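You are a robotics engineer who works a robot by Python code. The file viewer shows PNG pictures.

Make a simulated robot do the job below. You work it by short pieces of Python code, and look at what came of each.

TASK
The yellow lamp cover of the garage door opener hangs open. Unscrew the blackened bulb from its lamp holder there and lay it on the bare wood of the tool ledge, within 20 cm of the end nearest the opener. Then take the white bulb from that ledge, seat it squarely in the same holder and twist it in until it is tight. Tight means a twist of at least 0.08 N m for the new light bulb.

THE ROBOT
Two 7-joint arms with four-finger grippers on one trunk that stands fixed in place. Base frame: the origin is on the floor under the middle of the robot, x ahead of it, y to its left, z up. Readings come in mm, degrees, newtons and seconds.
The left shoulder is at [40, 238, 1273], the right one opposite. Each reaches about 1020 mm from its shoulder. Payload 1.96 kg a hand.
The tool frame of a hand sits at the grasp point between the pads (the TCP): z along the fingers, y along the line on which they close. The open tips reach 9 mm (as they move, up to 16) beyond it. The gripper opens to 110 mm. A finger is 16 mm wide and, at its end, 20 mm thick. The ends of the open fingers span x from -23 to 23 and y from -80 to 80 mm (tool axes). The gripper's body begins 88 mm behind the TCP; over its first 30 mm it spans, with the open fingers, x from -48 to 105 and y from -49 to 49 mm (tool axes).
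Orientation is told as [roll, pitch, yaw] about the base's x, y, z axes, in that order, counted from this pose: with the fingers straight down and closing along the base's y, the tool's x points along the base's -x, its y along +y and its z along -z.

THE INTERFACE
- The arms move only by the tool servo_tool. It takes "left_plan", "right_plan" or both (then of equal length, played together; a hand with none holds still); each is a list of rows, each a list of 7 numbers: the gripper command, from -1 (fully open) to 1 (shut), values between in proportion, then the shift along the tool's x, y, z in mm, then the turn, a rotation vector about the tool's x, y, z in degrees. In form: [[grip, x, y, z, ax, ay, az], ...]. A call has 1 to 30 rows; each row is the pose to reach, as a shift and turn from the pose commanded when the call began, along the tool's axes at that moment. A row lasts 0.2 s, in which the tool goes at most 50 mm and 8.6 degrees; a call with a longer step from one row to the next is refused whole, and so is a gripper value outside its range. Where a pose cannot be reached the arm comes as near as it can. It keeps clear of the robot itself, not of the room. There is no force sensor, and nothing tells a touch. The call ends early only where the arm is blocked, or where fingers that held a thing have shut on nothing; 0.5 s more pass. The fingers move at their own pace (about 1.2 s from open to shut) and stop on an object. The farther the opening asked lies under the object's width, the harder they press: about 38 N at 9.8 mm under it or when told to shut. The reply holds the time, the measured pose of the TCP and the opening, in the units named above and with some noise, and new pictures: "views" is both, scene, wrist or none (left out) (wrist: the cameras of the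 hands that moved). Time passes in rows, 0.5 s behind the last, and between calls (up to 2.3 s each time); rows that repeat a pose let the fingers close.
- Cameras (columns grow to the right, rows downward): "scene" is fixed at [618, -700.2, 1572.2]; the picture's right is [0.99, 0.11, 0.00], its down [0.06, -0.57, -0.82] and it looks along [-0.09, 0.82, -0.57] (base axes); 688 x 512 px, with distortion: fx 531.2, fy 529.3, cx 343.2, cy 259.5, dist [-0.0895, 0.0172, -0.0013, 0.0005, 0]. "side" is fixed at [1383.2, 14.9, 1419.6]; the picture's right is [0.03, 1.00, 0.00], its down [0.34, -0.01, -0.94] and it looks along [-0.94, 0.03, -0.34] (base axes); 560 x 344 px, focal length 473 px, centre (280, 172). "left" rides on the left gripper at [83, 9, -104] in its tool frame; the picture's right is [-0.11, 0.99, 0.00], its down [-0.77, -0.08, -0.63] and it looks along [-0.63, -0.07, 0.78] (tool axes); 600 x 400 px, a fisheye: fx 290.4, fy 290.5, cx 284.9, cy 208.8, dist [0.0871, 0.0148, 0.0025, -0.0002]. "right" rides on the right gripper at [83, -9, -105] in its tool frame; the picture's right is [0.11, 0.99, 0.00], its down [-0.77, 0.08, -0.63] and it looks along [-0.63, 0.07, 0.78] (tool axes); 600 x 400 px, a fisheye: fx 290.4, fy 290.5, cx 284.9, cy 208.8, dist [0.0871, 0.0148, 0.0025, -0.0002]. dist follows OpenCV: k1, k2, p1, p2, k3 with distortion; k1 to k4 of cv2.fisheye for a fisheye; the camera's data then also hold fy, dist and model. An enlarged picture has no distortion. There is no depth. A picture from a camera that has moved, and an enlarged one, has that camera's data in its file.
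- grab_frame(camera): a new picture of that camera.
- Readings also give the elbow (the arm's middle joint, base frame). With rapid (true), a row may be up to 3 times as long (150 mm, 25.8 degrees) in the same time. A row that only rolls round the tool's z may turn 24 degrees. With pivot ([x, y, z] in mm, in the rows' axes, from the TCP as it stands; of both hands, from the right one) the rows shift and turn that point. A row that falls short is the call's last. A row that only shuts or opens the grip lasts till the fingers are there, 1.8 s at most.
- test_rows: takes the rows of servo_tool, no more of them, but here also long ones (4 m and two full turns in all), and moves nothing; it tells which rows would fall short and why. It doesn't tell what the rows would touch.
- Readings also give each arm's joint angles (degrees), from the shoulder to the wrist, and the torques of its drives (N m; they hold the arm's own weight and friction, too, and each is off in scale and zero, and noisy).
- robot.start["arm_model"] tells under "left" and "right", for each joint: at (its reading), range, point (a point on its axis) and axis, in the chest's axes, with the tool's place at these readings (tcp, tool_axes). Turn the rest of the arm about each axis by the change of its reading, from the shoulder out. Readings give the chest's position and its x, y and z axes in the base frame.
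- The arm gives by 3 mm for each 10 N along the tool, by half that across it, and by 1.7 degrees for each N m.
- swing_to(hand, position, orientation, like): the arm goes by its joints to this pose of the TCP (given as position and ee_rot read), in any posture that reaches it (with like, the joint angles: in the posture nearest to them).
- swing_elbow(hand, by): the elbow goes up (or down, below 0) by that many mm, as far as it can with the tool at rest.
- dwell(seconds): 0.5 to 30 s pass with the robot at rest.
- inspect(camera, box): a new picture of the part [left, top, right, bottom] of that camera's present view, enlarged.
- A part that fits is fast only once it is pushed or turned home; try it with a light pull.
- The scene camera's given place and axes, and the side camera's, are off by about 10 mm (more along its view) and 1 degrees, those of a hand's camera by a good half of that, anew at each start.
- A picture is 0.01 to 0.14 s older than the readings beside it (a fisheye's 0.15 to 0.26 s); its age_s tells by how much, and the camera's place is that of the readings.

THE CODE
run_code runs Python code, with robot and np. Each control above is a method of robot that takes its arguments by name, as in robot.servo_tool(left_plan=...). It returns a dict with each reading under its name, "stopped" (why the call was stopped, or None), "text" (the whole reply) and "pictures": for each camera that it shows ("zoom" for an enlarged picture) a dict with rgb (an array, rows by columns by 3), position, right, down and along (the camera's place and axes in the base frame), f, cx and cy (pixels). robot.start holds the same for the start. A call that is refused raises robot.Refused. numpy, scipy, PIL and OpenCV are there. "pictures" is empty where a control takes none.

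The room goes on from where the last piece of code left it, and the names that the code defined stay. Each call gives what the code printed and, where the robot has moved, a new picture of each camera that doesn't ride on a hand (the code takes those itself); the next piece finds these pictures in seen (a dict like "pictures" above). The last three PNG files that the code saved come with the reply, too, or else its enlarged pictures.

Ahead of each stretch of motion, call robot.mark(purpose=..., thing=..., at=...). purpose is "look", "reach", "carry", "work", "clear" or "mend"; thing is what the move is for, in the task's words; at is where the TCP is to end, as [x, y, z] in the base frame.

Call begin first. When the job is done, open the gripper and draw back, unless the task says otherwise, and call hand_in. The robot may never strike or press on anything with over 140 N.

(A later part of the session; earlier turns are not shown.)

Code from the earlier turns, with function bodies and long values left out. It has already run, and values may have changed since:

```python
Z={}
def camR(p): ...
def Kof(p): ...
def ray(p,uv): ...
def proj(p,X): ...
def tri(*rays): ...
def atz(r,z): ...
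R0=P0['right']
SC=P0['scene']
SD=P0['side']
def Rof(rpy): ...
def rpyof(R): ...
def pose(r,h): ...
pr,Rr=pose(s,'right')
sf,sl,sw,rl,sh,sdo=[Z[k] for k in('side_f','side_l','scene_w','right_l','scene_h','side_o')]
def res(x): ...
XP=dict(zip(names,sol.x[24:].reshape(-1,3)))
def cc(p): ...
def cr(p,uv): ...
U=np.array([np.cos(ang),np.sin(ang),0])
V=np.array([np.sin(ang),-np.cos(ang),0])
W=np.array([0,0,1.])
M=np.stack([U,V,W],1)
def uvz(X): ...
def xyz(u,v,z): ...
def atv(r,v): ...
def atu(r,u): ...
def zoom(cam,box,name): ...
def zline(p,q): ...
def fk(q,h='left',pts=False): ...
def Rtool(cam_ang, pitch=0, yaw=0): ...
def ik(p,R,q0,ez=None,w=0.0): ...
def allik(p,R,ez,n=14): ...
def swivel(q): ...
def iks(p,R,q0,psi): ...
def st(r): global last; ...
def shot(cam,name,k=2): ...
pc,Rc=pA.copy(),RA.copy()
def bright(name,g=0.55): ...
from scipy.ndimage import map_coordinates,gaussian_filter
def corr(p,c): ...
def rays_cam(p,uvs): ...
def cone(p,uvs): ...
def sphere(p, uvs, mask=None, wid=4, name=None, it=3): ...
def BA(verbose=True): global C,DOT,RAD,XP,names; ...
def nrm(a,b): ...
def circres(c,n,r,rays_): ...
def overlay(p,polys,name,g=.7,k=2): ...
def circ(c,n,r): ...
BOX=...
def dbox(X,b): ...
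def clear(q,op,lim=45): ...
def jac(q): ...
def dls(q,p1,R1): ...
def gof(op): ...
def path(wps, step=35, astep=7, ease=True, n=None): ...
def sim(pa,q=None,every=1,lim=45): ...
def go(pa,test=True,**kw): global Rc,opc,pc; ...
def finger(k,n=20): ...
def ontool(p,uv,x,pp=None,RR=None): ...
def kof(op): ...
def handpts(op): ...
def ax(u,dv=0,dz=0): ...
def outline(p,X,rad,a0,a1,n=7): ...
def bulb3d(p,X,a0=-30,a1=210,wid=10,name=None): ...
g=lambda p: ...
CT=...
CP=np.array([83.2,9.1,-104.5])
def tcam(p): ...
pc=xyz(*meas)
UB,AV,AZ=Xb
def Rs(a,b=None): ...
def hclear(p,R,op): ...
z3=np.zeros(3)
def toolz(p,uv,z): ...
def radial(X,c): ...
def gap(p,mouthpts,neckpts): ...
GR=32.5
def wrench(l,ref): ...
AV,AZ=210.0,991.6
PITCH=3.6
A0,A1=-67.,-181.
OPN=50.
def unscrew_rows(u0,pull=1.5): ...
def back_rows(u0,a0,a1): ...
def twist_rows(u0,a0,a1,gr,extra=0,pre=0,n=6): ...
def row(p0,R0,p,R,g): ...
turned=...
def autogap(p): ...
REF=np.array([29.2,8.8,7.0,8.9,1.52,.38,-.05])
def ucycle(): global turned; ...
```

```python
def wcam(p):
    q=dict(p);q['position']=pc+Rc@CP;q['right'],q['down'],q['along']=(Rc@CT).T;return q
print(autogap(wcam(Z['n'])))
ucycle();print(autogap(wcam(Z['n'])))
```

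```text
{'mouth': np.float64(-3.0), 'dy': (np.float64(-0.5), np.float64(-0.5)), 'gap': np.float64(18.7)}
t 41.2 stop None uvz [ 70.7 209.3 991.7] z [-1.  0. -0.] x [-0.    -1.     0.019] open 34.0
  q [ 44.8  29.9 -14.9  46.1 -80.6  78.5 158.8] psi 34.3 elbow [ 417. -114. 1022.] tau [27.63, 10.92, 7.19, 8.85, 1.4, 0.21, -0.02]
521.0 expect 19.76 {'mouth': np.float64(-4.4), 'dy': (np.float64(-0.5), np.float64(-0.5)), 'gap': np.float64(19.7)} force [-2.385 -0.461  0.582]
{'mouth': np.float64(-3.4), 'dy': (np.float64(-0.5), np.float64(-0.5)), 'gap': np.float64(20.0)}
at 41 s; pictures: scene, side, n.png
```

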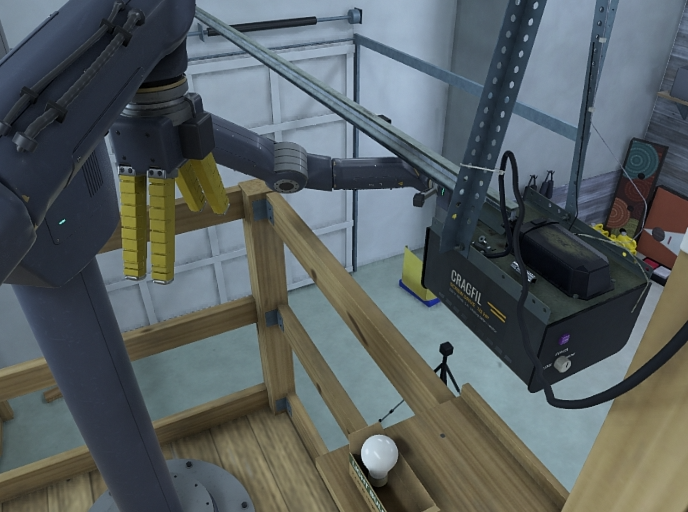

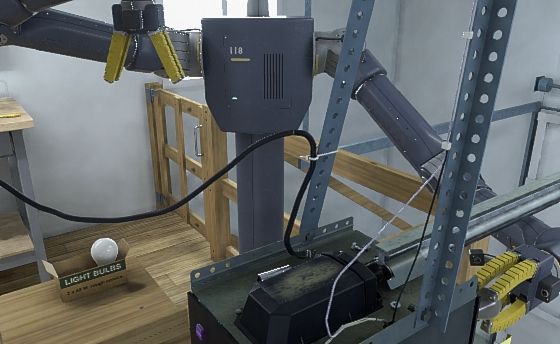

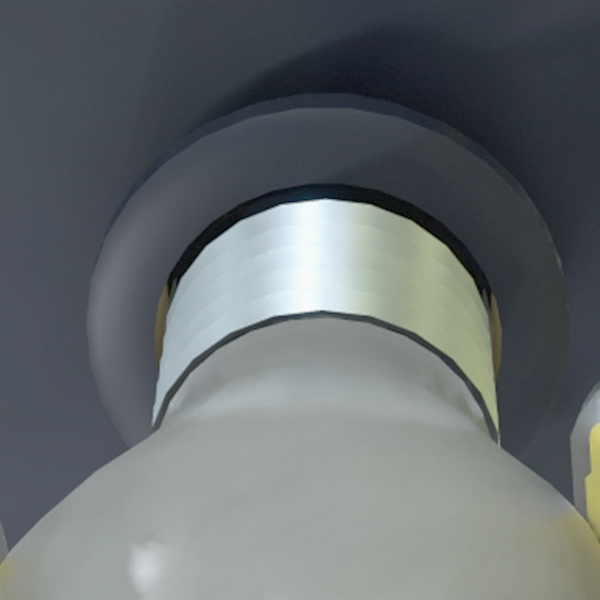

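```python
u0=UB+turned/360*PITCH
pa=[(ax(u0),Rc,GR),(ax(u0),Rc,OPN)]+back_rows(u0,A1,A0)+[(ax(u0),Rs(A0),GR)]*2+twist_rows(u0,A0,-112,GR,2.5,n=3);pa+=pa[-1:]*2
r=go(pa,test=False);turned+=45
zoom('left',[238,113,312,173],'n');print(turned,'expect',14.4+turned/100,autogap(wcam(Z['n'])),'force',wrench(last,REF));bright('n')
```

```text
t 46.4 stop None uvz [ 71.2 209.3 991.6] z [-1.     0.     0.001] x [-0.001 -0.376 -0.927] open 34.8
  q [ 44.9  29.8 -14.6  45.8 -81.1  79.2  89.5] psi 34.0 elbow [ 417. -113. 1021.] tau [27.89, 11.21, 7.59, 8.29, 1.6, 0.63, 0.0]
566.0 expect 20.060000000000002 {'mouth': np.float64(-1.5), 'dy': (np.float64(-0.25), np.float64(-0.25)), 'gap': np.float64(20.0)} force [-4.536  1.346 -0.187]
at 46 s; pictures: scene, side, n.png
```

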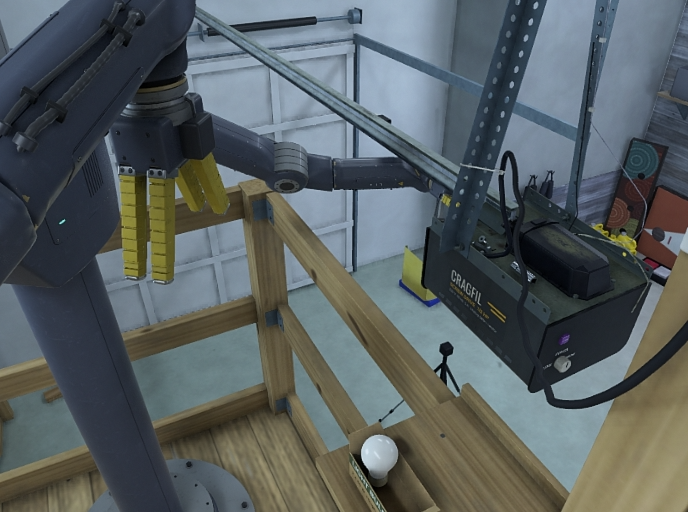

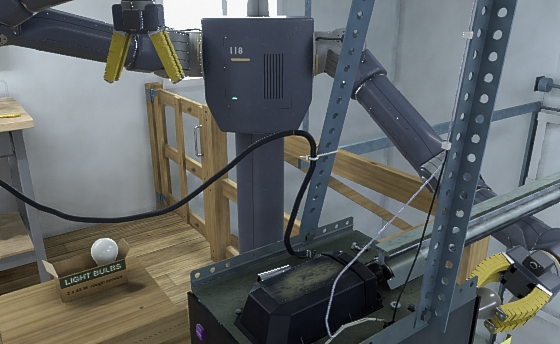

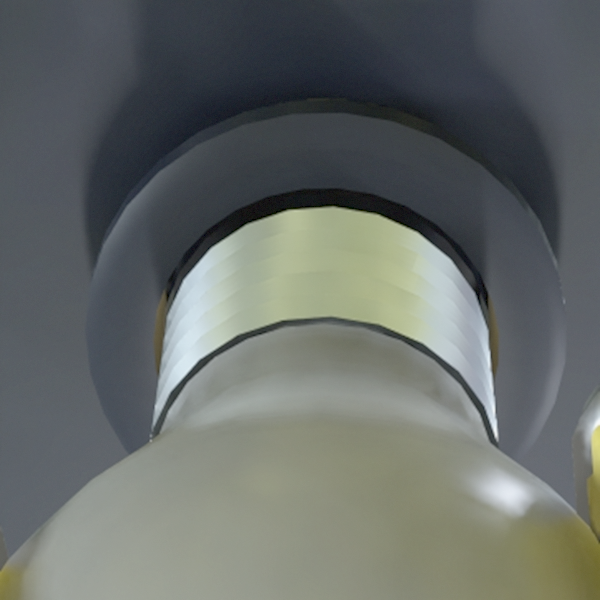

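```python
u0=UB+turned/360*PITCH
pa=twist_rows(u0,-112,A1,GR,2.5,pre=2.0,n=4);pa+=pa[-1:]*2
r=go(pa,test=False);turned+=69
zoom('left',[238,113,312,173],'n');print(turned,'expect',14.7+turned/100,autogap(wcam(Z['n'])),'force',wrench(last,REF));bright('n')
```

```text
t 47.9 stop None uvz [ 72.1 209.4 991.7] z [-1.    -0.    -0.002] x [-0.    -1.     0.019] open 34.8
  q [ 45.   30.5 -16.4  46.2 -79.3  78.2 158.8] psi 35.9 elbow [ 420. -111. 1023.] tau [26.19, 10.58, 7.47, 8.5, 1.25, 0.71, 0.06]
635.0 expect 21.049999999999997 {'mouth': np.float64(-2.5), 'dy': (np.float64(-0.25), np.float64(-0.25)), 'gap': np.float64(20.9)} force [-4.325  2.383  1.163]
at 48 s; pictures: scene, side, n.png
```

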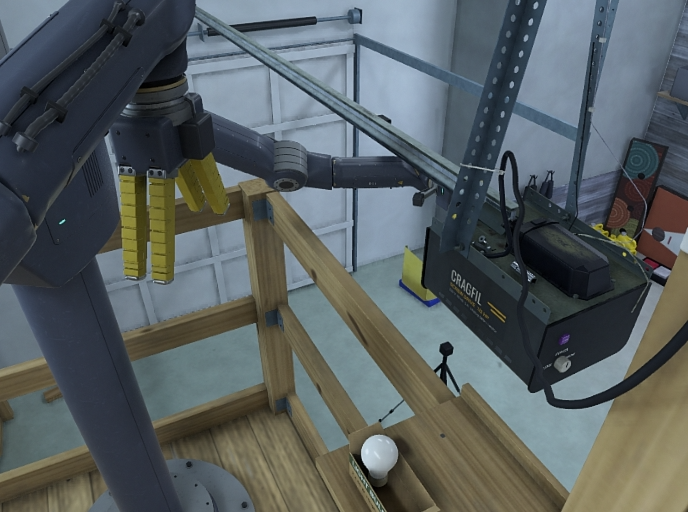

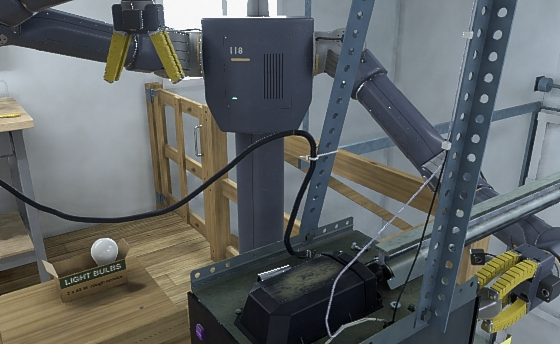

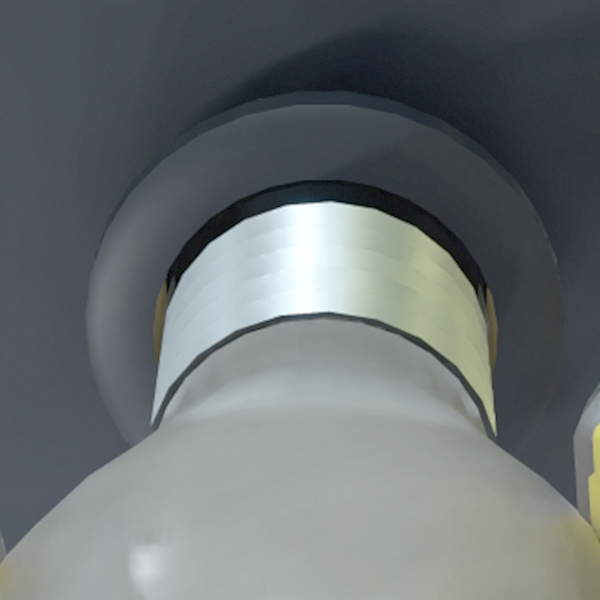

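```python
u0=UB+turned/360*PITCH
pa=[(ax(u0),Rc,GR),(ax(u0),Rc,OPN)]+back_rows(u0,A1,A0)+[(ax(u0),Rs(A0),GR)]*2+twist_rows(u0,A0,A1,GR,3.0,pre=1.0);pa+=pa[-1:]*2
r=go(pa,test=False);turned+=A0-A1
zoom('left',[238,113,312,173],'n');print(turned,'expect',14.6+turned/100,autogap(wcam(Z['n'])),'force',wrench(last,REF),uvz(pc));bright('n')
```

```text
t 53.2 stop None uvz [ 72.7 208.5 991.6] z [-1.     0.002  0.002] x [-0.002 -1.     0.021] open 35.1
  q [ 44.6  30.1 -14.9  46.2 -80.4  78.7 158.7] psi 34.6 elbow [ 421. -116. 1019.] tau [27.23, 10.86, 7.37, 7.71, 1.18, 0.54, -0.04]
749.0 expect 22.09 {'mouth': np.float64(-2.6), 'dy': (np.float64(-0.5), np.float64(-0.5)), 'gap': np.float64(22.4)} force [-4.392  1.438  1.514] [ 75.038 210.    991.6  ]
at 53 s; pictures: scene, side, n.png
```

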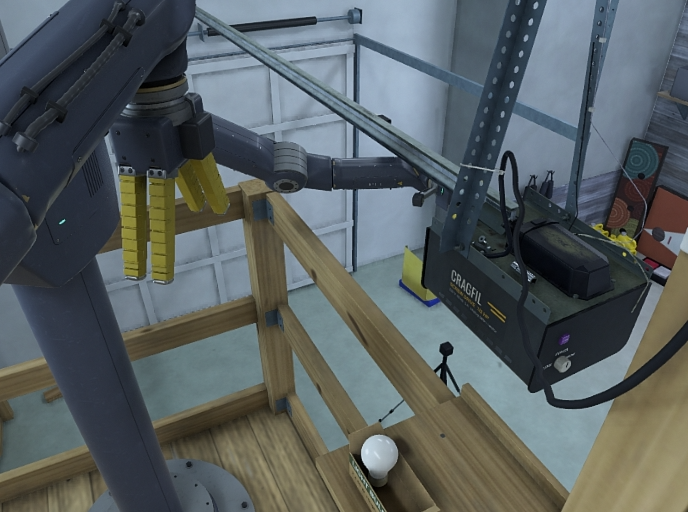

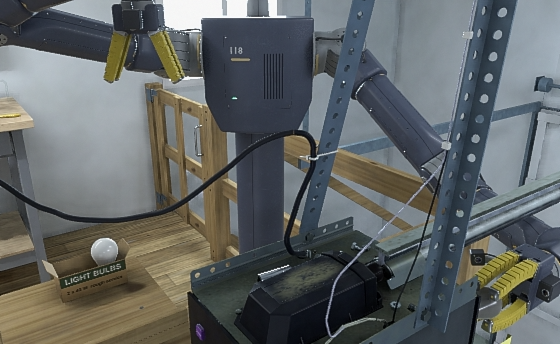

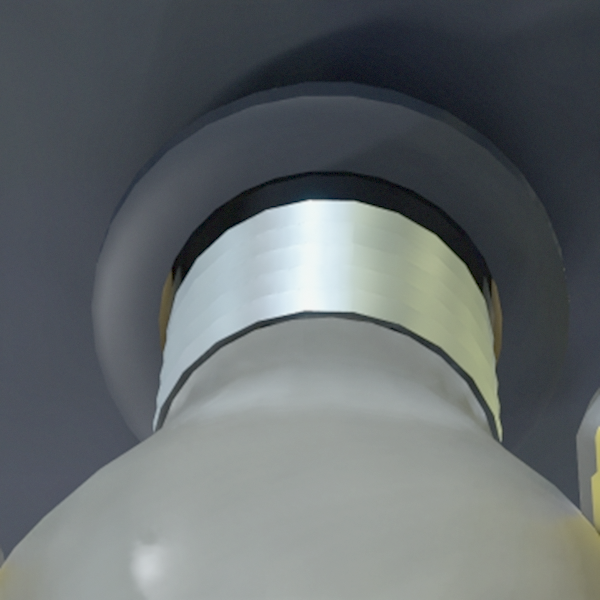

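```python
def ucycle2():
    global turned
    u0=UB+turned/360*PITCH
    r=go([(ax(u0),Rc,GR),(ax(u0),Rc,OPN),(ax(u0),Rc,OPN)],test=False)
    zoom('left',[238,113,312,173],'n0');gp=autogap(wcam(Z['n0']));bright('n0')
    zoom('left',[190,95,380,285],'b0');Xt,n,sd=bulb3d(tcam(Z['b0']),z3);bright('b0');print(gp,Xt,n,sd)
    if abs(gp['gap']-14.8-turned/100)>1 or np.linalg.norm(Xt)>2.5 or sd>1.2: print('bulb moved?');return
    pa=back_rows(u0,A1,A0)+[(ax(u0),Rs(A0),GR)]*2+twist_rows(u0,A0,A1,GR,3.0,pre=1.0);pa+=pa[-1:]*2
    r=go(pa,test=False);turned+=A0-A1
    zoom('left',[238,113,312,173],'n');print(turned,'expect',14.8+turned/100,autogap(wcam(Z['n'])),'force',wrench(last,REF),uvz(pc));bright('n')
ucycle2()
```

```text
t 54.3 stop None uvz [ 72.9 209.2 991.3] z [-1.     0.002 -0.003] x [-0.002 -1.     0.021] open 50.4
  q [ 44.7  30.1 -15.2  46.4 -80.6  78.4 159.1] psi 34.7 elbow [ 421. -116. 1019.] tau [26.47, 10.13, 6.76, 7.71, 0.97, -0.02, -0.01]
{'mouth': np.float64(-3.1), 'dy': (np.float64(-0.25), np.float64(-0.25)), 'gap': np.float64(22.2)} [ 0.914  0.41  -0.822] 50 0.5513154804778835
t 58.8 stop None uvz [ 72.9 209.2 991.4] z [-1.     0.002 -0.003] x [-0.002 -1.     0.016] open 34.7
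  q [ 44.6  30.6 -15.9  46.6 -79.6  78.2 159. ] psi 35.7 elbow [ 426. -110. 1021.] tau [26.52, 11.84, 7.1, 7.7, 1.18, 0.54, -0.01]
863.0 expect 23.43 {'mouth': np.float64(-1.5), 'dy': (np.float64(-0.5), np.float64(-0.5)), 'gap': np.float64(23.5)} force [-5.531  1.618  1.629] [ 76.178 210.    991.6  ]
at 59 s; pictures: scene, side, n0.png, b0.png, n.png
```

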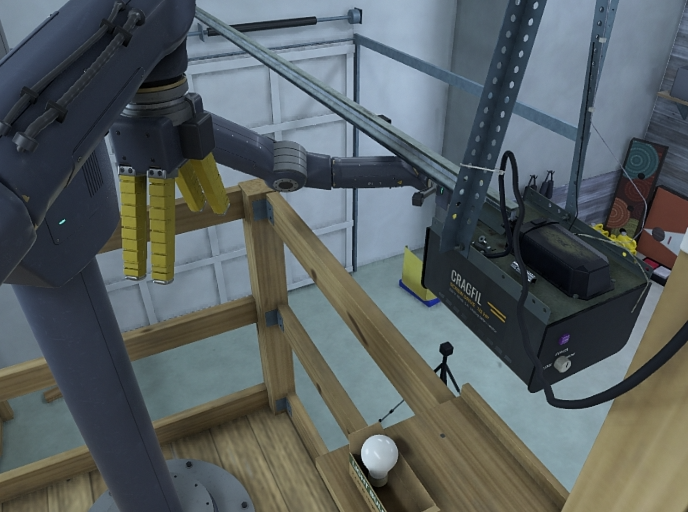

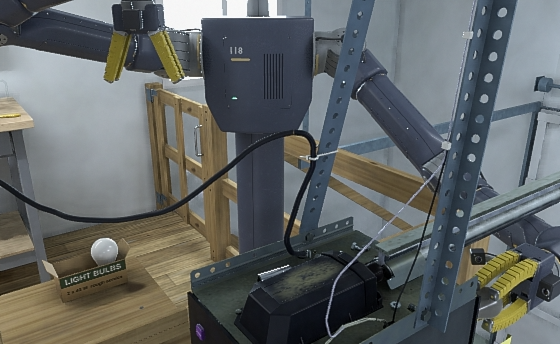

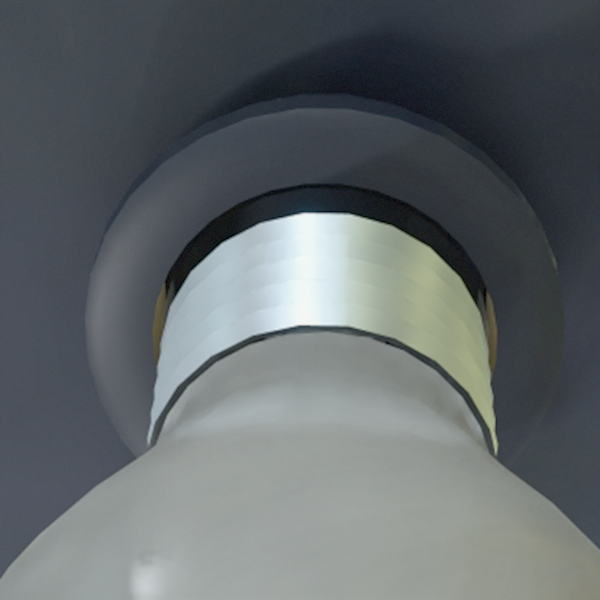

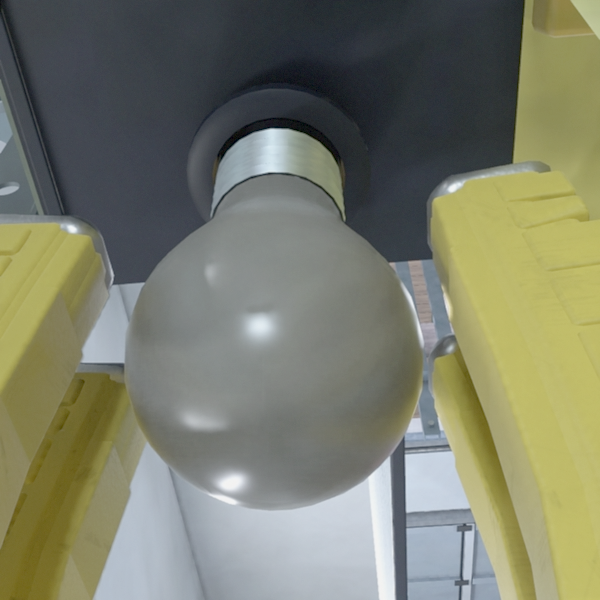

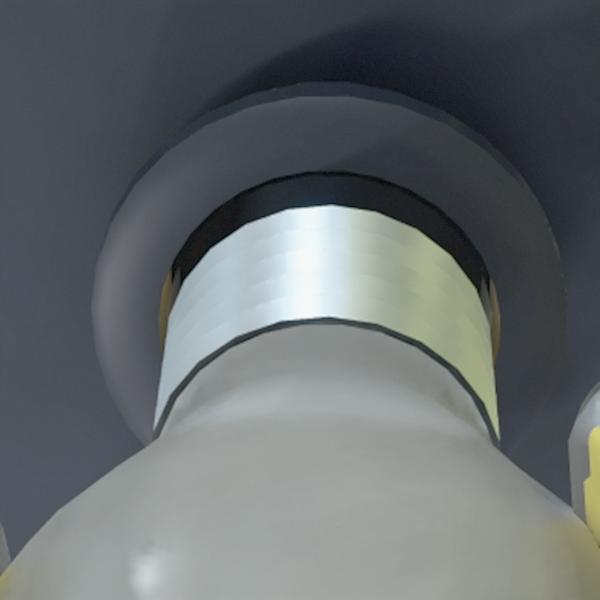

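```python
ucycle2()
```

```text
t 60.0 stop None uvz [ 72.7 209.2 991.6] z [-1.    -0.    -0.005] x [-0.    -1.     0.019] open 50.9
  q [ 44.7  30.6 -15.9  46.6 -79.6  78.1 159.1] psi 35.6 elbow [ 426. -110. 1021.] tau [27.35, 9.38, 5.93, 7.94, 0.92, 0.18, -0.15]
{'mouth': np.float64(-4.6), 'dy': (np.float64(-1.0), np.float64(-1.0)), 'gap': np.float64(23.4)} [0.754 1.157 0.41 ] 49 0.6191748968209505
t 64.4 stop None uvz [ 78.2 208.7 990.3] z [-1.     0.005 -0.002] x [-0.005 -1.     0.019] open 33.9
  q [ 44.1  30.4 -14.4  46.9 -80.7  78.8 159. ] psi 34.5 elbow [ 423. -117. 1019.] tau [29.71, 8.71, 7.51, 8.96, 1.63, 0.36, -0.01]
977.0 expect 24.57 {'mouth': np.float64(-5.2), 'dy': (np.float64(0.25), np.float64(-0.5)), 'gap': np.float64(28.8)} force [ 0.074 -0.384 -0.558] [ 77.318 210.    991.6  ]
at 64 s; pictures: scene, side, n0.png, b0.png, n.png
```

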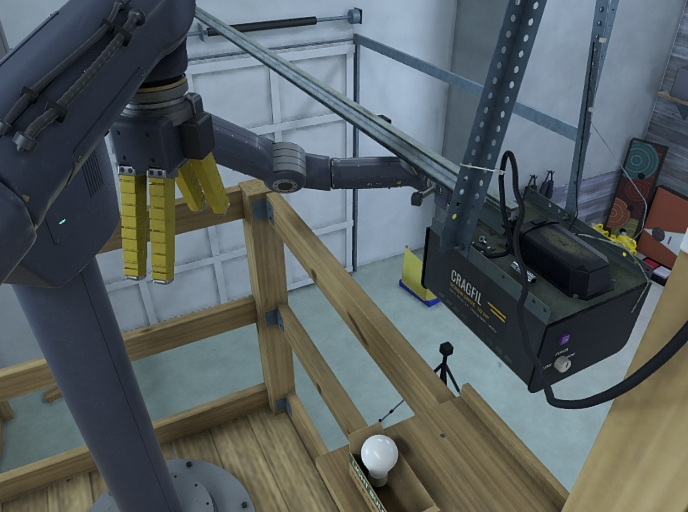

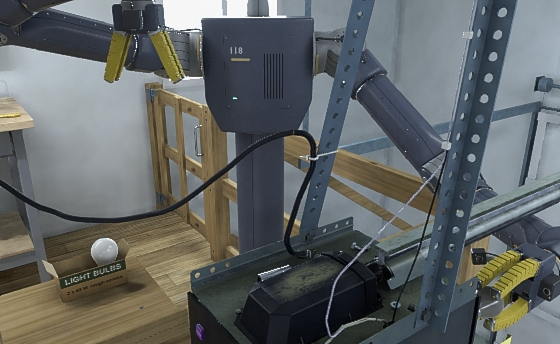

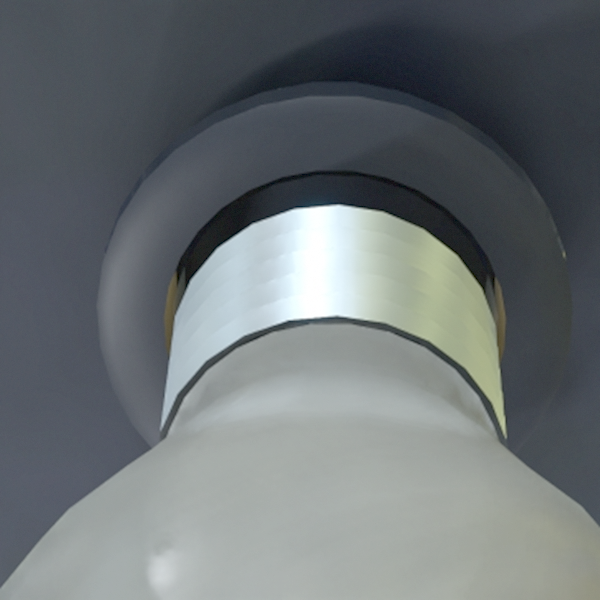

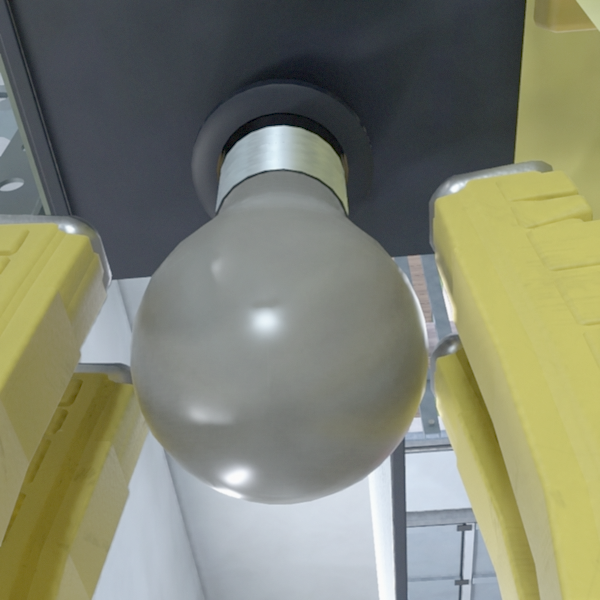

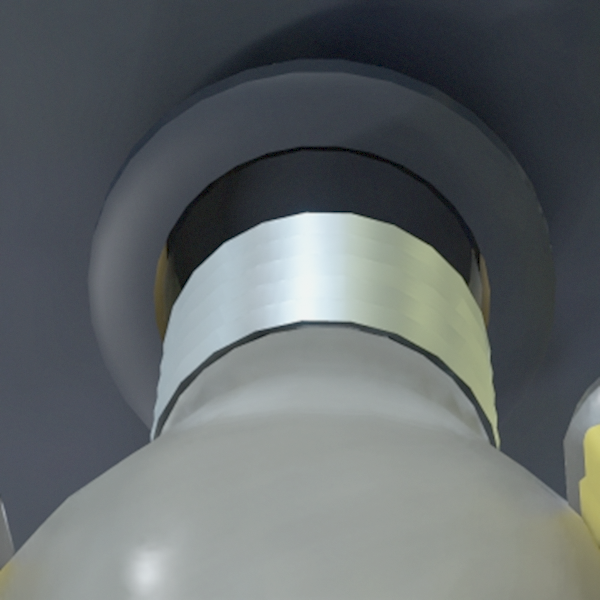

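```python
Z['ref_n']=Z['n'];zoom('left',[190,95,380,285],'ref_b');print(bulb3d(tcam(Z['ref_b']),z3))
zoom('right',[195,155,295,245],'R_box');bright('R_box',.7)
zoom('side',[35,225,140,310],'D_box');bright('D_box',.7)
zoom('scene',[340,412,450,512],'S_box');bright('S_box',.7)
```

```text
(array([1.013, 0.655, 0.188]), np.int64(52), np.float64(0.7335060305415032))
at 64 s; pictures: R_box.png, D_box.png, S_box.png
```

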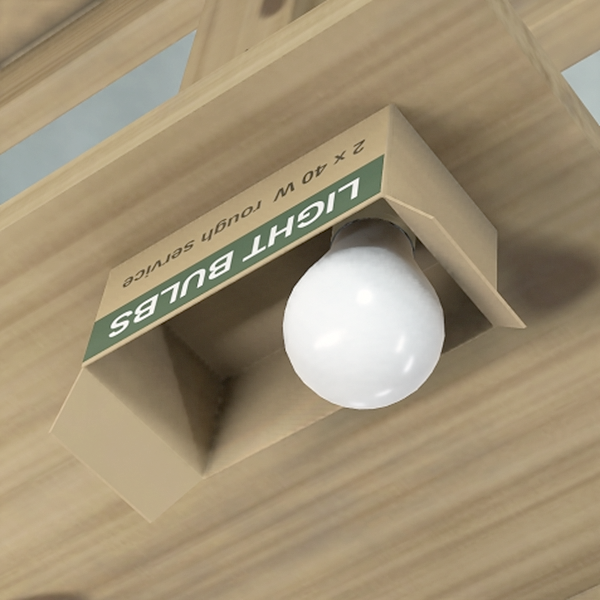

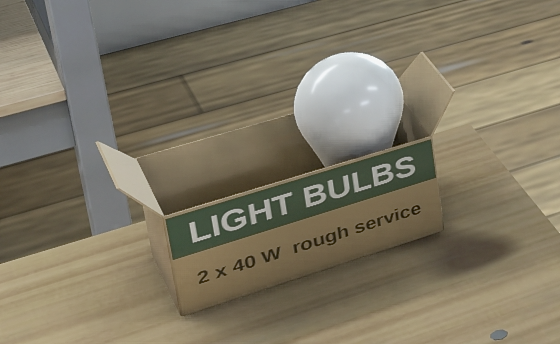

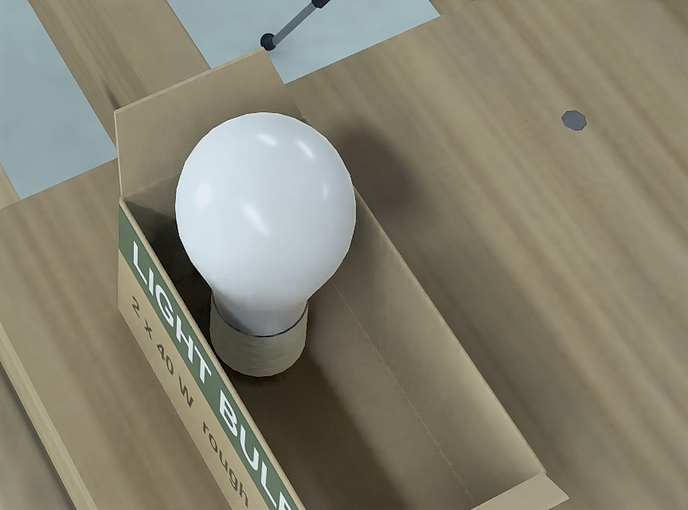

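```python
Rb,Db,Sb=Z['R_box'],Z['D_box'],Z['S_box']
for z_ in(Rb,):
    for k in('position','right','down','along'): z_[k]=R0[k]
cb={'flapN':[(Rb,(434,217)),(Db,(422,51)),(Sb,(114,109))],'flapF':[(Rb,(526,327)),(Db,(456,91)),(Sb,(264,46))],
'rimN':[(Rb,(382,194)),(Sb,(120,198))],'rimF':[(Rb,(495,326)),(Db,(431,137))],'rimF2':[(Rb,(203,476)),(Db,(165,217)),(Sb,(545,472))],'rimN2':[(Rb,(83,364)),(Db,(136,157))],
'botN':[(Rb,(391,103)),(Sb,(119,311))],'botF':[(Rb,(499,234)),(Db,(442,231))],'flap2F':[(Rb,(151,522)),(Db,(118,190)),(Sb,(570,498))],'nail':[(rl,(387,327)),(Db,(499,335)),(Sb,(574,120))]}
for k,v in cb.items(): t=tri(*[cr(*a) for a in v]);print(k,uvz(t[0]).round(1),t[1])
q=np.array(last['left_joint angles'])
pa1=path([(pc,Rc,GR),(ax(90),Rtool(-180,0),GR),(xyz(114,207,992),Rtool(-172,4),GR)],step=14)
q=sim(pa1,lim=20)
for psi in(58,64,70):
    q2,e=iks(pa1[-1][0],pa1[-1][1],q,psi);print(psi,q2.round(0),fk(q2,pts=True)[2][3][2].round(),clear(q2,35,25))
q2,e=iks(pa1[-1][0],pa1[-1][1],q,62)
pa2=path([pa1[-1],(xyz(114,140,990),Rtool(-158,4),GR),(xyz(112,70,996),Rtool(-140,4),GR),(xyz(105,0,1035),Rtool(-118,0),GR),(xyz(90,-70,1100),Rtool(-95,-5),GR)],step=32,astep=8)
q3=sim(pa2,q2,lim=25)
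```

```text
flapN [-297.5 -321.6  986.1] [0.5, 0.6, 0.7]
flapF [-297.9 -275.2  985.5] [0.5, 0.3, 0.5]
rimN [-311.9 -327.7  970.2] [0.6, 0.6]
rimF [-312.9 -269.5  969.1] [0.3, 0.3]
rimF2 [-426.1 -271.4  968.3] [0.2, 0.3, 0.4]
rimN2 [-425.2 -328.1  969.5] [0.2, 0.2]
botN [-312.3 -328.   919.1] [1.0, 1.0]
botF [-312.9 -268.8  919.8] [0.8, 0.8]
flap2F [-440.8 -276.2  984.5] [0.6, 0.1, 0.6]
nail [-320.3 -179.   919.1] [0.6, 0.2, 0.5]
0 [ 81. 210. 992.] [ 44.  31. -15.  46. -81.  80. 158.] psi 35 ez 1021 {'fore-rail': 18, 'hand-w3': 15, 'hand-l3': 3, 'hand-w4': 13, 'hand-l4': 9}
1 [ 90. 210. 992.] [ 44.  31. -14.  47. -80.  80. 157.] psi 35 ez 1020 {'fore-rail': 19, 'hand-w3': 16, 'hand-l3': 5, 'hand-w4': 13, 'hand-l4': 9}
2 [102. 209. 992.] [ 43.  32. -13.  47. -79.  81. 152.] psi 35 ez 1016 {'hand-w3': 18, 'hand-l3': 8, 'hand-w4': 14, 'hand-l4': 11}
3 [110. 208. 992.] [ 42.  32. -12.  46. -78.  83. 147.] psi 35 ez 1013 {'hand-w3': 20, 'hand-l3': 10, 'hand-w4': 17, 'hand-l4': 15}
4 [114. 207. 992.] [ 42.  32. -12.  46. -78.  83. 145.] psi 34 ez 1012 {'hand-l3': 11, 'hand-w4': 19, 'hand-l4': 17}
58 [ 46.  39. -36.  46. -50.  75. 140.] 1045.0 {'fore-rail': 18, 'hand-w3': 20, 'hand-l3': 10, 'hand-w4': 18, 'hand-l4': 16}
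64 [ 47.  41. -43.  46. -43.  73. 138.] 1055.0 {'fore-rail': 13, 'hand-w3': 20, 'hand-l3': 10, 'hand-w4': 18, 'hand-l4': 16}
70 [ 49.  42. -50.  46. -36.  72. 135.] 1066.0 {'fore-rail': 7, 'hand-w3': 20, 'hand-l3': 10, 'hand-w4': 18, 'hand-l4': 16}
0 [114. 198. 991.] [ 45.  41. -40.  50. -45.  71. 138.] psi 62 ez 1046 {'fore-rail': 18, 'hand-rail': 21, 'hand-w3': 13, 'hand-l3': 8, 'hand-w4': 24, 'hand-l4': 22}
1 [114. 177. 990.] [ 41.  43. -38.  57. -44.  66. 137.] psi 63 ez 1036 {'wrist-rail': 25, 'hand-rail': 18, 'hand-w3': 8, 'hand-l3': 8}
2 [114. 148. 990.] [ 36.  45. -35.  66. -43.  60. 134.] psi 63 ez 1024 {'wrist-rail': 22, 'hand-rail': 10, 'hand-w3': 14, 'hand-l3': 14}
3 [114. 118. 991.] [ 31.  46. -32.  74. -43.  55. 130.] psi 63 ez 1014 {'wrist-rail': 22, 'hand-rail': 9, 'hand-w2': 14, 'hand-l2': 14}
4 [113.  89. 993.] [ 27.  47. -30.  81. -43.  51. 125.] psi 63 ez 1006 {'fore-post': 18, 'wrist-rail': 23, 'elb-post': 22, 'hand-rail': 24, 'hand-w2': 9, 'hand-l2': 6}
5 [112.  62. 998.] [ 23.  48. -28.  87. -45.  46. 122.] psi 63 ez 1001 {'fore-post': 14, 'elb-post': 17, 'hand-w2': 24, 'hand-l2': 17}
6 [ 110.   39. 1008.] [ 21.  49. -27.  94. -47.  41. 120.] psi 64 ez 1004 {'fore-post': 18, 'elb-post': 20}
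7 [ 107.   16. 1023.] [ 20.  52. -28. 100. -49.  36. 120.] psi 66 ez 1014 {}
8 [ 104.   -6. 1039.] [ 21.  54. -29. 106. -52.  31. 121.] psi 68 ez 1028 {}
9 [ 100.  -28. 1057.] [ 22.  57. -32. 112. -56.  25. 123.] psi 71 ez 1048 {}
10 [  95.  -49. 1077.] [ 27.  61. -38. 117. -62.  19. 128.] psi 75 ez 1076 {}
11 [  92.  -64. 1093.] [ 32.  64. -45. 121. -67.  14. 134.] psi 79 ez 1104 {}
12 [  90.  -70. 1100.] [ 36.  65. -49. 122. -71.  12. 138.] psi 81 ez 1119 {}
at 64 s; pictures: none, as the robot has not moved
```

```python
ZL=919.0;WB=uvz(XP['wb']);print(WB)
BOX['carton']=([-427,-329,919],[-312,-269,969.8]);BOX['flap']=([-312,-325,960],[-297,-272,986.5]);BOX['ledge']=([-1300,-362,885],[-267,-99,919]);BOX['railing']=([-270,-180,800],[600,-98,898])
rhp=uvz(pr+handpts(110)@Rr.T);BOX['rhand']=(rhp.min(0),rhp.max(0)+[0,0,150]);print(BOX['rhand'])
BOX['cord']=([-470,-185,1115],[-240,-30,1200])
pLay=xyz(-350,-195,ZL+28);RLay=Rtool(90,-16)
for psi in(50,70,90):
    q,e=iks(pLay,RLay,np.array([60,20,-60,70,-60,30,-100.]),psi);print('lay',psi,q.round(0),round(e,2),uvz(fk(q,pts=True)[2][3]).round(),clear(q,35,50))
    q,e=iks(pLay,RLay,np.array([60,20,-60,70,100,-30,60.]),psi);print('lay2',psi,q.round(0),round(e,2))
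def Rdown(xdir): z=-W;return np.stack([xdir,np.cross(z,xdir),z],1)
pPick=xyz(WB[0],WB[1],WB[2]+6)
for xd in(-U,U):
  for psi in(60,90,120):
    q,e=iks(pPick,Rdown(xd),np.array([80,-20,-70,30,-90,100,-100.]),psi);print('pick',psi,q.round(0),round(e,2),uvz(fk(q,pts=True)[2][3]).round(),clear(q,56,70))
```

```text
[-339.264 -299.143  981.738]
(array([-249.96 , -545.006, 1249.919]), array([ -87.977, -391.245, 1539.183]))
lay 50 [  49.    4.  -65.   76. -152.   27.    4.] 0.0 [ 214. -193.  994.] {'fore-railing': 25, 'elb-railing': 32, 'upper-railing': 32, 'hand-railing': 27, 'hand-ledge': 1, 'hand-lip': 25, 'hand-carton': 22, 'hand-flap': 25, 'hand-cord': 33}
lay2 50 [ 68.   7. -97.  76. 164.  19.  81.] 1.87
lay 70 [  57.    6.  -78.   76. -164.   21.   32.] 0.35 [ 211. -158. 1037.] {'hand-railing': 27, 'hand-ledge': 1, 'hand-lip': 25, 'hand-carton': 22, 'hand-flap': 25, 'hand-cord': 33}
lay2 70 [ 68.   7. -97.  76. 164.  19.  81.] 0.84
lay 90 [  58.    6.  -79.   76. -164.   20.   33.] 1.72 [ 210. -156. 1041.] {'hand-railing': 27, 'hand-ledge': 1, 'hand-lip': 24, 'hand-carton': 23, 'hand-flap': 26, 'hand-cord': 32}
lay2 90 [  70.    6. -101.   76.  158.   20.   90.] 0.0
pick 60 [  81.  -23.  -84.   44. -137.  109.  -25.] 13.31 [  21. -268. 1218.] {'fore-rhand': 69, 'fore-cord': 54, 'wrist-rhand': 66, 'wrist-cord': 57, 'hand-ledge': 50, 'hand-carton': 6, 'hand-flap': 0, 'hand-cord': 64}
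pick 90 [  85.  -23.  -91.   44. -127.  104.  -22.] 12.85 [  20. -266. 1235.] {'fore-rhand': 69, 'fore-cord': 55, 'wrist-rhand': 67, 'wrist-cord': 57, 'hand-ledge': 50, 'hand-carton': 6, 'hand-flap': 0, 'hand-cord': 64}
pick 120 [  88.  -23.  -98.   44. -117.   99.  -19.] 13.61 [  19. -265. 1253.] {'fore-rhand': 68, 'fore-cord': 56, 'wrist-rhand': 66, 'wrist-cord': 57, 'hand-ledge': 50, 'hand-carton': 6, 'hand-flap': 0, 'hand-cord': 64}
pick 60 [ 100.  -21. -118.   63.  -93.   73. -172.] 61.52 [  32. -248. 1327.] {'fore-rhand': 34, 'wrist-rhand': 22, 'hand-ledge': 40, 'hand-carton': -2, 'hand-flap': -5}
pick 90 [ 100.  -21. -119.   63.  -92.   72. -172.] 61.42 [  31. -250. 1331.] {'fore-rhand': 34, 'wrist-rhand': 22, 'hand-ledge': 40, 'hand-carton': -1, 'hand-flap': -5}
pick 120 [ 101.  -21. -120.   63.  -90.   71. -172.] 61.38 [  31. -253. 1334.] {'fore-rhand': 33, 'wrist-rhand': 21, 'hand-ledge': 40, 'hand-carton': -1, 'hand-flap': -5}
at 64 s; pictures: none, as the robot has not moved
```

```python
def Rpick(tu,tv=0):
    z=-(W+np.tan(np.radians(tu))*U+np.tan(np.radians(tv))*V);z/=np.linalg.norm(z);x=U-z*(U@z);x/=np.linalg.norm(x);return np.stack([x,np.cross(z,x),z],1)
for tu,tv in[(4,0),(6,0),(8,0),(10,0),(5,2)]:
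    R=Rpick(tu,tv);p=XP['wb']-R[:,2]*7
    q,e=iks(p,R,np.array([85,-20,-90,44,-127,104,155.]),85);print(tu,tv,q.round(1),round(e,2),clear(q,54,60))
    print('   ',robot.test_rows(left_plan=[row(pc,Rc,p,R,0)])['text'])
for yaw in(-20,-10,0,10,20):
  for psi in(55,75):
    q,e=iks(xyz(-348,-192,ZL+28),Rtool(90,-16,yaw),np.array([50,5,-65,76,-130,30,0.]),psi);print('lay',yaw,psi,q.round(0),round(e,2),clear(q,35,40))
```

```text
4 0 [  83.8  -22.9  -89.2   44.  -128.6  101.5  159.5] 0.0 {'fore-cord': 56, 'wrist-cord': 58, 'hand-ledge': 50, 'hand-carton': 5, 'hand-flap': 4}
    every row is in reach
6 0 [  83.7  -21.2  -89.2   47.7 -128.2   99.1  162.6] 0.0 {'fore-cord': 54, 'wrist-cord': 58, 'hand-ledge': 49, 'hand-carton': 5, 'hand-flap': 4}
    every row is in reach
8 0 [  83.5  -19.5  -89.3   51.1 -128.    96.7  165.5] 0.0 {'fore-cord': 53, 'wrist-rhand': 57, 'wrist-cord': 58, 'hand-ledge': 48, 'hand-carton': 4, 'hand-flap': 4}
    every row is in reach
10 0 [  83.4  -18.   -89.4   54.2 -127.9   94.4  168.3] 0.0 {'fore-cord': 52, 'wrist-rhand': 53, 'wrist-cord': 58, 'hand-ledge': 47, 'hand-carton': 3, 'hand-flap': 4}
    every row is in reach
5 2 [  83.8  -21.8  -89.1   44.9 -126.    99.7  160.2] 0.0 {'fore-cord': 49, 'wrist-cord': 50, 'hand-ledge': 48, 'hand-carton': 4, 'hand-flap': 4}
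    every row is in reach
lay -20 55 [ 55.   3. -66.  62. -84.  34. -68.] 0.0 {'wrist-hanger': 27, 'hand-railing': 27, 'hand-ledge': 1, 'hand-lip': -2, 'hand-carton': 35, 'hand-flap': 39, 'hand-cord': 33}
lay -20 75 [ 64.   6. -84.  62. -52.  23. -78.] 0.0 {'fore-hanger': 37, 'wrist-hanger': 27, 'hand-railing': 27, 'hand-ledge': 1, 'hand-lip': -2, 'hand-carton': 35, 'hand-flap': 39, 'hand-cord': 33}
lay -10 55 [  53.    5.  -67.   70. -111.   24.  -33.] 0.0 {'hand-railing': 27, 'hand-ledge': 1, 'hand-lip': 10, 'hand-carton': 31, 'hand-flap': 34, 'hand-cord': 33}
lay -10 75 [  63.    7.  -86.   70. -104.    9.  -17.] 0.0 {'hand-railing': 27, 'hand-ledge': 1, 'hand-lip': 10, 'hand-carton': 31, 'hand-flap': 34, 'hand-cord': 33}
lay 0 55 [  52.    5.  -69.   76. -154.   24.   11.] 0.0 {'fore-railing': 39, 'hand-railing': 27, 'hand-ledge': 1, 'hand-lip': 22, 'hand-carton': 25, 'hand-flap': 28, 'hand-cord': 33}
lay 0 75 [  57.    7.  -79.   76. -164.   20.   33.] 0.64 {'hand-railing': 27, 'hand-ledge': 1, 'hand-lip': 22, 'hand-carton': 26, 'hand-flap': 28, 'hand-cord': 32}
lay 10 55 [  35.   -7.  -41.   78. -164.   39.  -17.] 13.84 {'hand-railing': 23, 'hand-ledge': -2, 'hand-lip': 23, 'hand-carton': 24, 'hand-flap': 27, 'hand-cord': 37}
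lay 10 75 [  36.   -5.  -44.   78. -164.   38.  -12.] 15.05 {'fore-railing': 35, 'hand-railing': 24, 'hand-ledge': -2, 'hand-lip': 22, 'hand-carton': 25, 'hand-flap': 27, 'hand-cord': 36}
lay 20 55 [  23.  -23.  -17.   76. -164.   37.  -47.] 45.17 {'wrist-railing': 37, 'hand-railing': 8, 'hand-ledge': -13, 'hand-lip': 20, 'hand-carton': 24, 'hand-flap': 27}
lay 20 75 [  23.  -23.  -17.   76. -164.   37.  -47.] 45.17 {'wrist-railing': 37, 'hand-railing': 8, 'hand-ledge': -13, 'hand-lip': 20, 'hand-carton': 24, 'hand-flap': 27}
at 64 s; pictures: scene, side
```

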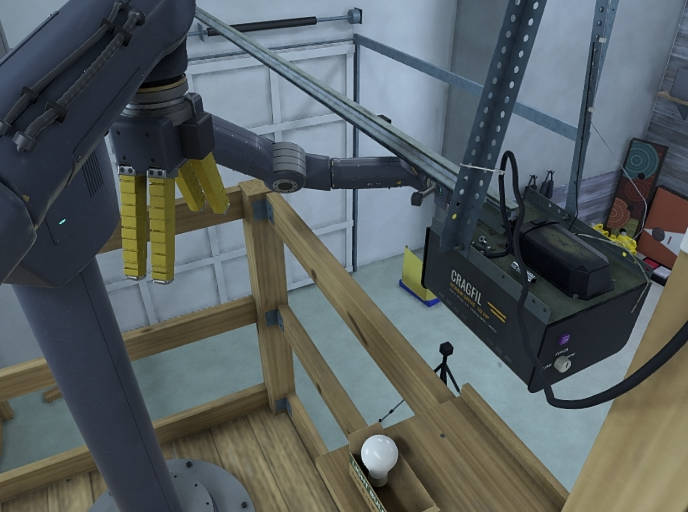

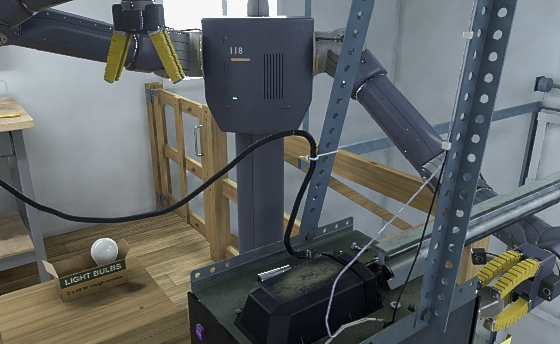

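```python
_hp=handpts;HELD=True
bp=np.array([[r_*np.cos(t),r_*np.sin(t),z] for z,r_ in[(0,23.3),(15,20),(38,13),(56,13),(64,5)] for t in np.linspace(0,6.28,12)])
def handpts(op): return np.vstack([_hp(op),bp]) if HELD else _hp(op)
def simswing(qa,qb,op,lim=60,n=11):
    for t in np.linspace(0,1,n):
        q=qa+(qb-qa)*t;p,R=fk(q);print(round(t,2),uvz(p).round(0),(M.T@R[:,2]).round(2),(M.T@R[:,0]).round(2),clear(q,op,lim))
pa2=path([pa1[-1],(xyz(116,140,990),Rtool(-158,4),GR),(xyz(114,70,997),Rtool(-140,4),GR),(xyz(100,-10,1040),Rtool(-118,0,-3),GR),(xyz(50,-110,1065),Rtool(-92,-6,-10),GR)],step=36,astep=8)
q3=sim(pa2,q2,lim=25)
pPre=xyz(-335,-197,ZL+62);RLay=Rtool(90,-16,-10)
qPre,e=iks(pPre,RLay,np.array([53,5,-67,70,-111,24,-33.]),55);print(qPre,e)
simswing(q3,qPre,35)
```

```text
0 [115. 196. 991.] [ 45.  41. -39.  51. -45.  71. 138.] psi 62 ez 1045 {'fore-rail': 19, 'hand-rail': 21, 'hand-w3': 12, 'hand-l3': 8, 'hand-l4': 23}
1 [115. 172. 990.] [ 40.  43. -37.  59. -44.  65. 136.] psi 63 ez 1034 {'wrist-rail': 23, 'hand-rail': 18, 'hand-w3': 9, 'hand-l3': 9}
2 [116. 139. 990.] [ 34.  45. -34.  69. -43.  59. 133.] psi 63 ez 1021 {'wrist-rail': 22, 'hand-rail': 10, 'hand-w3': 19, 'hand-l3': 19}
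3 [116. 109. 992.] [ 30.  47. -31.  77. -43.  54. 128.] psi 63 ez 1011 {'fore-post': 23, 'wrist-rail': 21, 'hand-rail': 11, 'hand-w2': 8, 'hand-l2': 8}
4 [114.  80. 995.] [ 25.  47. -29.  84. -44.  49. 124.] psi 63 ez 1004 {'fore-post': 17, 'wrist-rail': 24, 'elb-post': 20, 'hand-rail': 21, 'hand-w2': 15, 'hand-l2': 9}
5 [ 112.   52. 1003.] [ 22.  49. -28.  90. -45.  45. 121.] psi 64 ez 1003 {'fore-post': 17, 'elb-post': 19}
6 [ 108.   25. 1020.] [ 21.  51. -28.  97. -47.  40. 120.] psi 65 ez 1011 {}
7 [ 102.   -2. 1036.] [ 22.  53. -29. 103. -51.  36. 120.] psi 67 ez 1023 {}
8 [  94.  -29. 1046.] [ 22.  54. -31. 108. -54.  33. 119.] psi 68 ez 1032 {}
9 [  82.  -56. 1055.] [ 24.  55. -34. 112. -59.  31. 119.] psi 69 ez 1040 {}
10 [  67.  -83. 1061.] [ 28.  56. -39. 115. -64.  28. 120.] psi 70 ez 1049 {}
11 [  55. -102. 1064.] [ 31.  56. -43. 117. -69.  26. 121.] psi 72 ez 1057 {}
12 [  50. -110. 1065.] [ 33.  56. -45. 118. -72.  26. 123.] psi 72 ez 1060 {}
[  53.755    7.222  -66.184   77.449 -121.746   27.659  -22.079] 2.2517453334486763e-11
0.0 [  50. -110. 1065.] [-0.98 -0.17 -0.1 ] [ 0.11 -0.02 -0.99] {}
0.1 [  16. -102. 1049.] [-0.98 -0.16 -0.11] [ 0.06  0.27 -0.96] {'fore-post': 58, 'elb-post': 57, 'hand-opener': 51, 'hand-w1': 56, 'hand-hanger': 46}
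0.2 [ -20.  -97. 1034.] [-0.98 -0.16 -0.11] [ 0.01  0.54 -0.84] {'fore-post': 41, 'elb-post': 42, 'upper-post': 54, 'hand-opener': 36, 'hand-w1': 33, 'hand-hanger': 19}
0.3 [ -58.  -97. 1021.] [-0.98 -0.15 -0.13] [-0.04  0.76 -0.64] {'fore-railing': 50, 'fore-post': 29, 'elb-railing': 51, 'elb-post': 30, 'upper-post': 41, 'hand-opener': 14, 'hand-w1': 26, 'hand-hanger': 8}
0.4 [ -97. -101. 1009.] [-0.98 -0.15 -0.14] [-0.09  0.92 -0.38] {'fore-railing': 40, 'fore-post': 34, 'elb-railing': 43, 'elb-post': 33, 'upper-railing': 52, 'upper-post': 32, 'hand-railing': 60, 'hand-opener': -19, 'hand-w1': 31, 'hand-hanger': 16}
0.5 [-138. -108.  999.] [-0.97 -0.16 -0.16] [-0.14  0.99 -0.09] {'fore-railing': 35, 'fore-post': 60, 'wrist-opener': 51, 'elb-railing': 37, 'elb-post': 54, 'upper-railing': 45, 'upper-post': 41, 'hand-railing': 55, 'hand-opener': -16, 'hand-hanger': -13}
0.6 [-179. -120.  991.] [-0.97 -0.16 -0.18] [-0.2   0.95  0.23] {'fore-railing': 32, 'wrist-opener': 34, 'wrist-hanger': 39, 'elb-railing': 36, 'upper-railing': 42, 'hand-railing': 44, 'hand-opener': -2, 'hand-lip': 41, 'hand-hanger': -29}
0.7 [-219. -135.  985.] [-0.97 -0.16 -0.2 ] [-0.25  0.82  0.52] {'fore-railing': 33, 'fore-hanger': 54, 'wrist-opener': 40, 'wrist-hanger': 17, 'elb-railing': 37, 'upper-railing': 42, 'hand-railing': 38, 'hand-opener': 24, 'hand-ledge': 42, 'hand-lip': 27, 'hand-hanger': -6}
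0.8 [-259. -153.  981.] [-0.96 -0.17 -0.23] [-0.28  0.59  0.75] {'fore-railing': 38, 'fore-hanger': 44, 'wrist-opener': 58, 'wrist-hanger': 23, 'elb-railing': 42, 'upper-railing': 46, 'hand-railing': 40, 'hand-ledge': 20, 'hand-lip': 11, 'hand-hanger': 48, 'hand-cord': 40}
0.9 [-298. -174.  980.] [-0.95 -0.17 -0.25] [-0.29  0.29  0.91] {'fore-railing': 45, 'fore-hanger': 58, 'wrist-hanger': 43, 'elb-railing': 49, 'upper-railing': 52, 'hand-railing': 50, 'hand-ledge': 25, 'hand-lip': 11, 'hand-carton': 53, 'hand-flap': 52, 'hand-cord': 9}
1.0 [-335. -197.  981.] [-0.95 -0.17 -0.28] [-0.27 -0.05  0.96] {'fore-railing': 55, 'elb-railing': 59, 'hand-ledge': 35, 'hand-lip': 33, 'hand-carton': 29, 'hand-flap': 31, 'hand-cord': -1}
at 64 s; pictures: none, as the robot has not moved
```

```python
cs=np.array([(785,395),(775,345),(740,330),(690,340),(640,365),(580,410),(520,455),(420,525),(340,543),(260,549),(150,535),(60,495),(0,458)])/2.5-.3
csc=np.array([(1004,345),(1007,315),(1017,306),(1026,330),(1030,370),(1042,415),(1033,480),(1050,560),(1042,620),(1060,700),(1090,750),(1103,800),(1160,811),(1240,790),(1310,735),(1376,660)])/2-.25
dense=np.concatenate([np.linspace(a,b,15) for a,b in zip(csc[:-1],csc[1:])]);CORD=[]
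for q_ in cs:
    best=min((tri(cr(SD,q_),cr(SC,d)) for d in dense),key=lambda t:t[1][0]);print('cord',uvz(best[0]).round(0),best[1])
    if best[1][0]<4: CORD.append(uvz(best[0]))
```

```text
cord [-138.   50. 1217.] [0.2, 0.2]
cord [-132.   33. 1240.] [0.1, 0.1]
cord [-146.   19. 1247.] [0.0, 0.0]
cord [-165.   -1. 1240.] [0.1, 0.1]
cord [-196.   -4. 1231.] [0.1, 0.1]
cord [-227.  -16. 1207.] [0.3, 0.3]
cord [-252.  -40. 1179.] [0.3, 0.3]
cord [-304.  -64. 1142.] [0.5, 0.5]
cord [-339.  -96. 1128.] [0.2, 0.2]
cord [-377. -120. 1126.] [0.2, 0.2]
cord [-427. -148. 1138.] [0.1, 0.1]
cord [-463. -182. 1159.] [0.3, 0.3]
cord [-486. -198. 1181.] [0.2, 0.2]
at 64 s; pictures: none, as the robot has not moved
```

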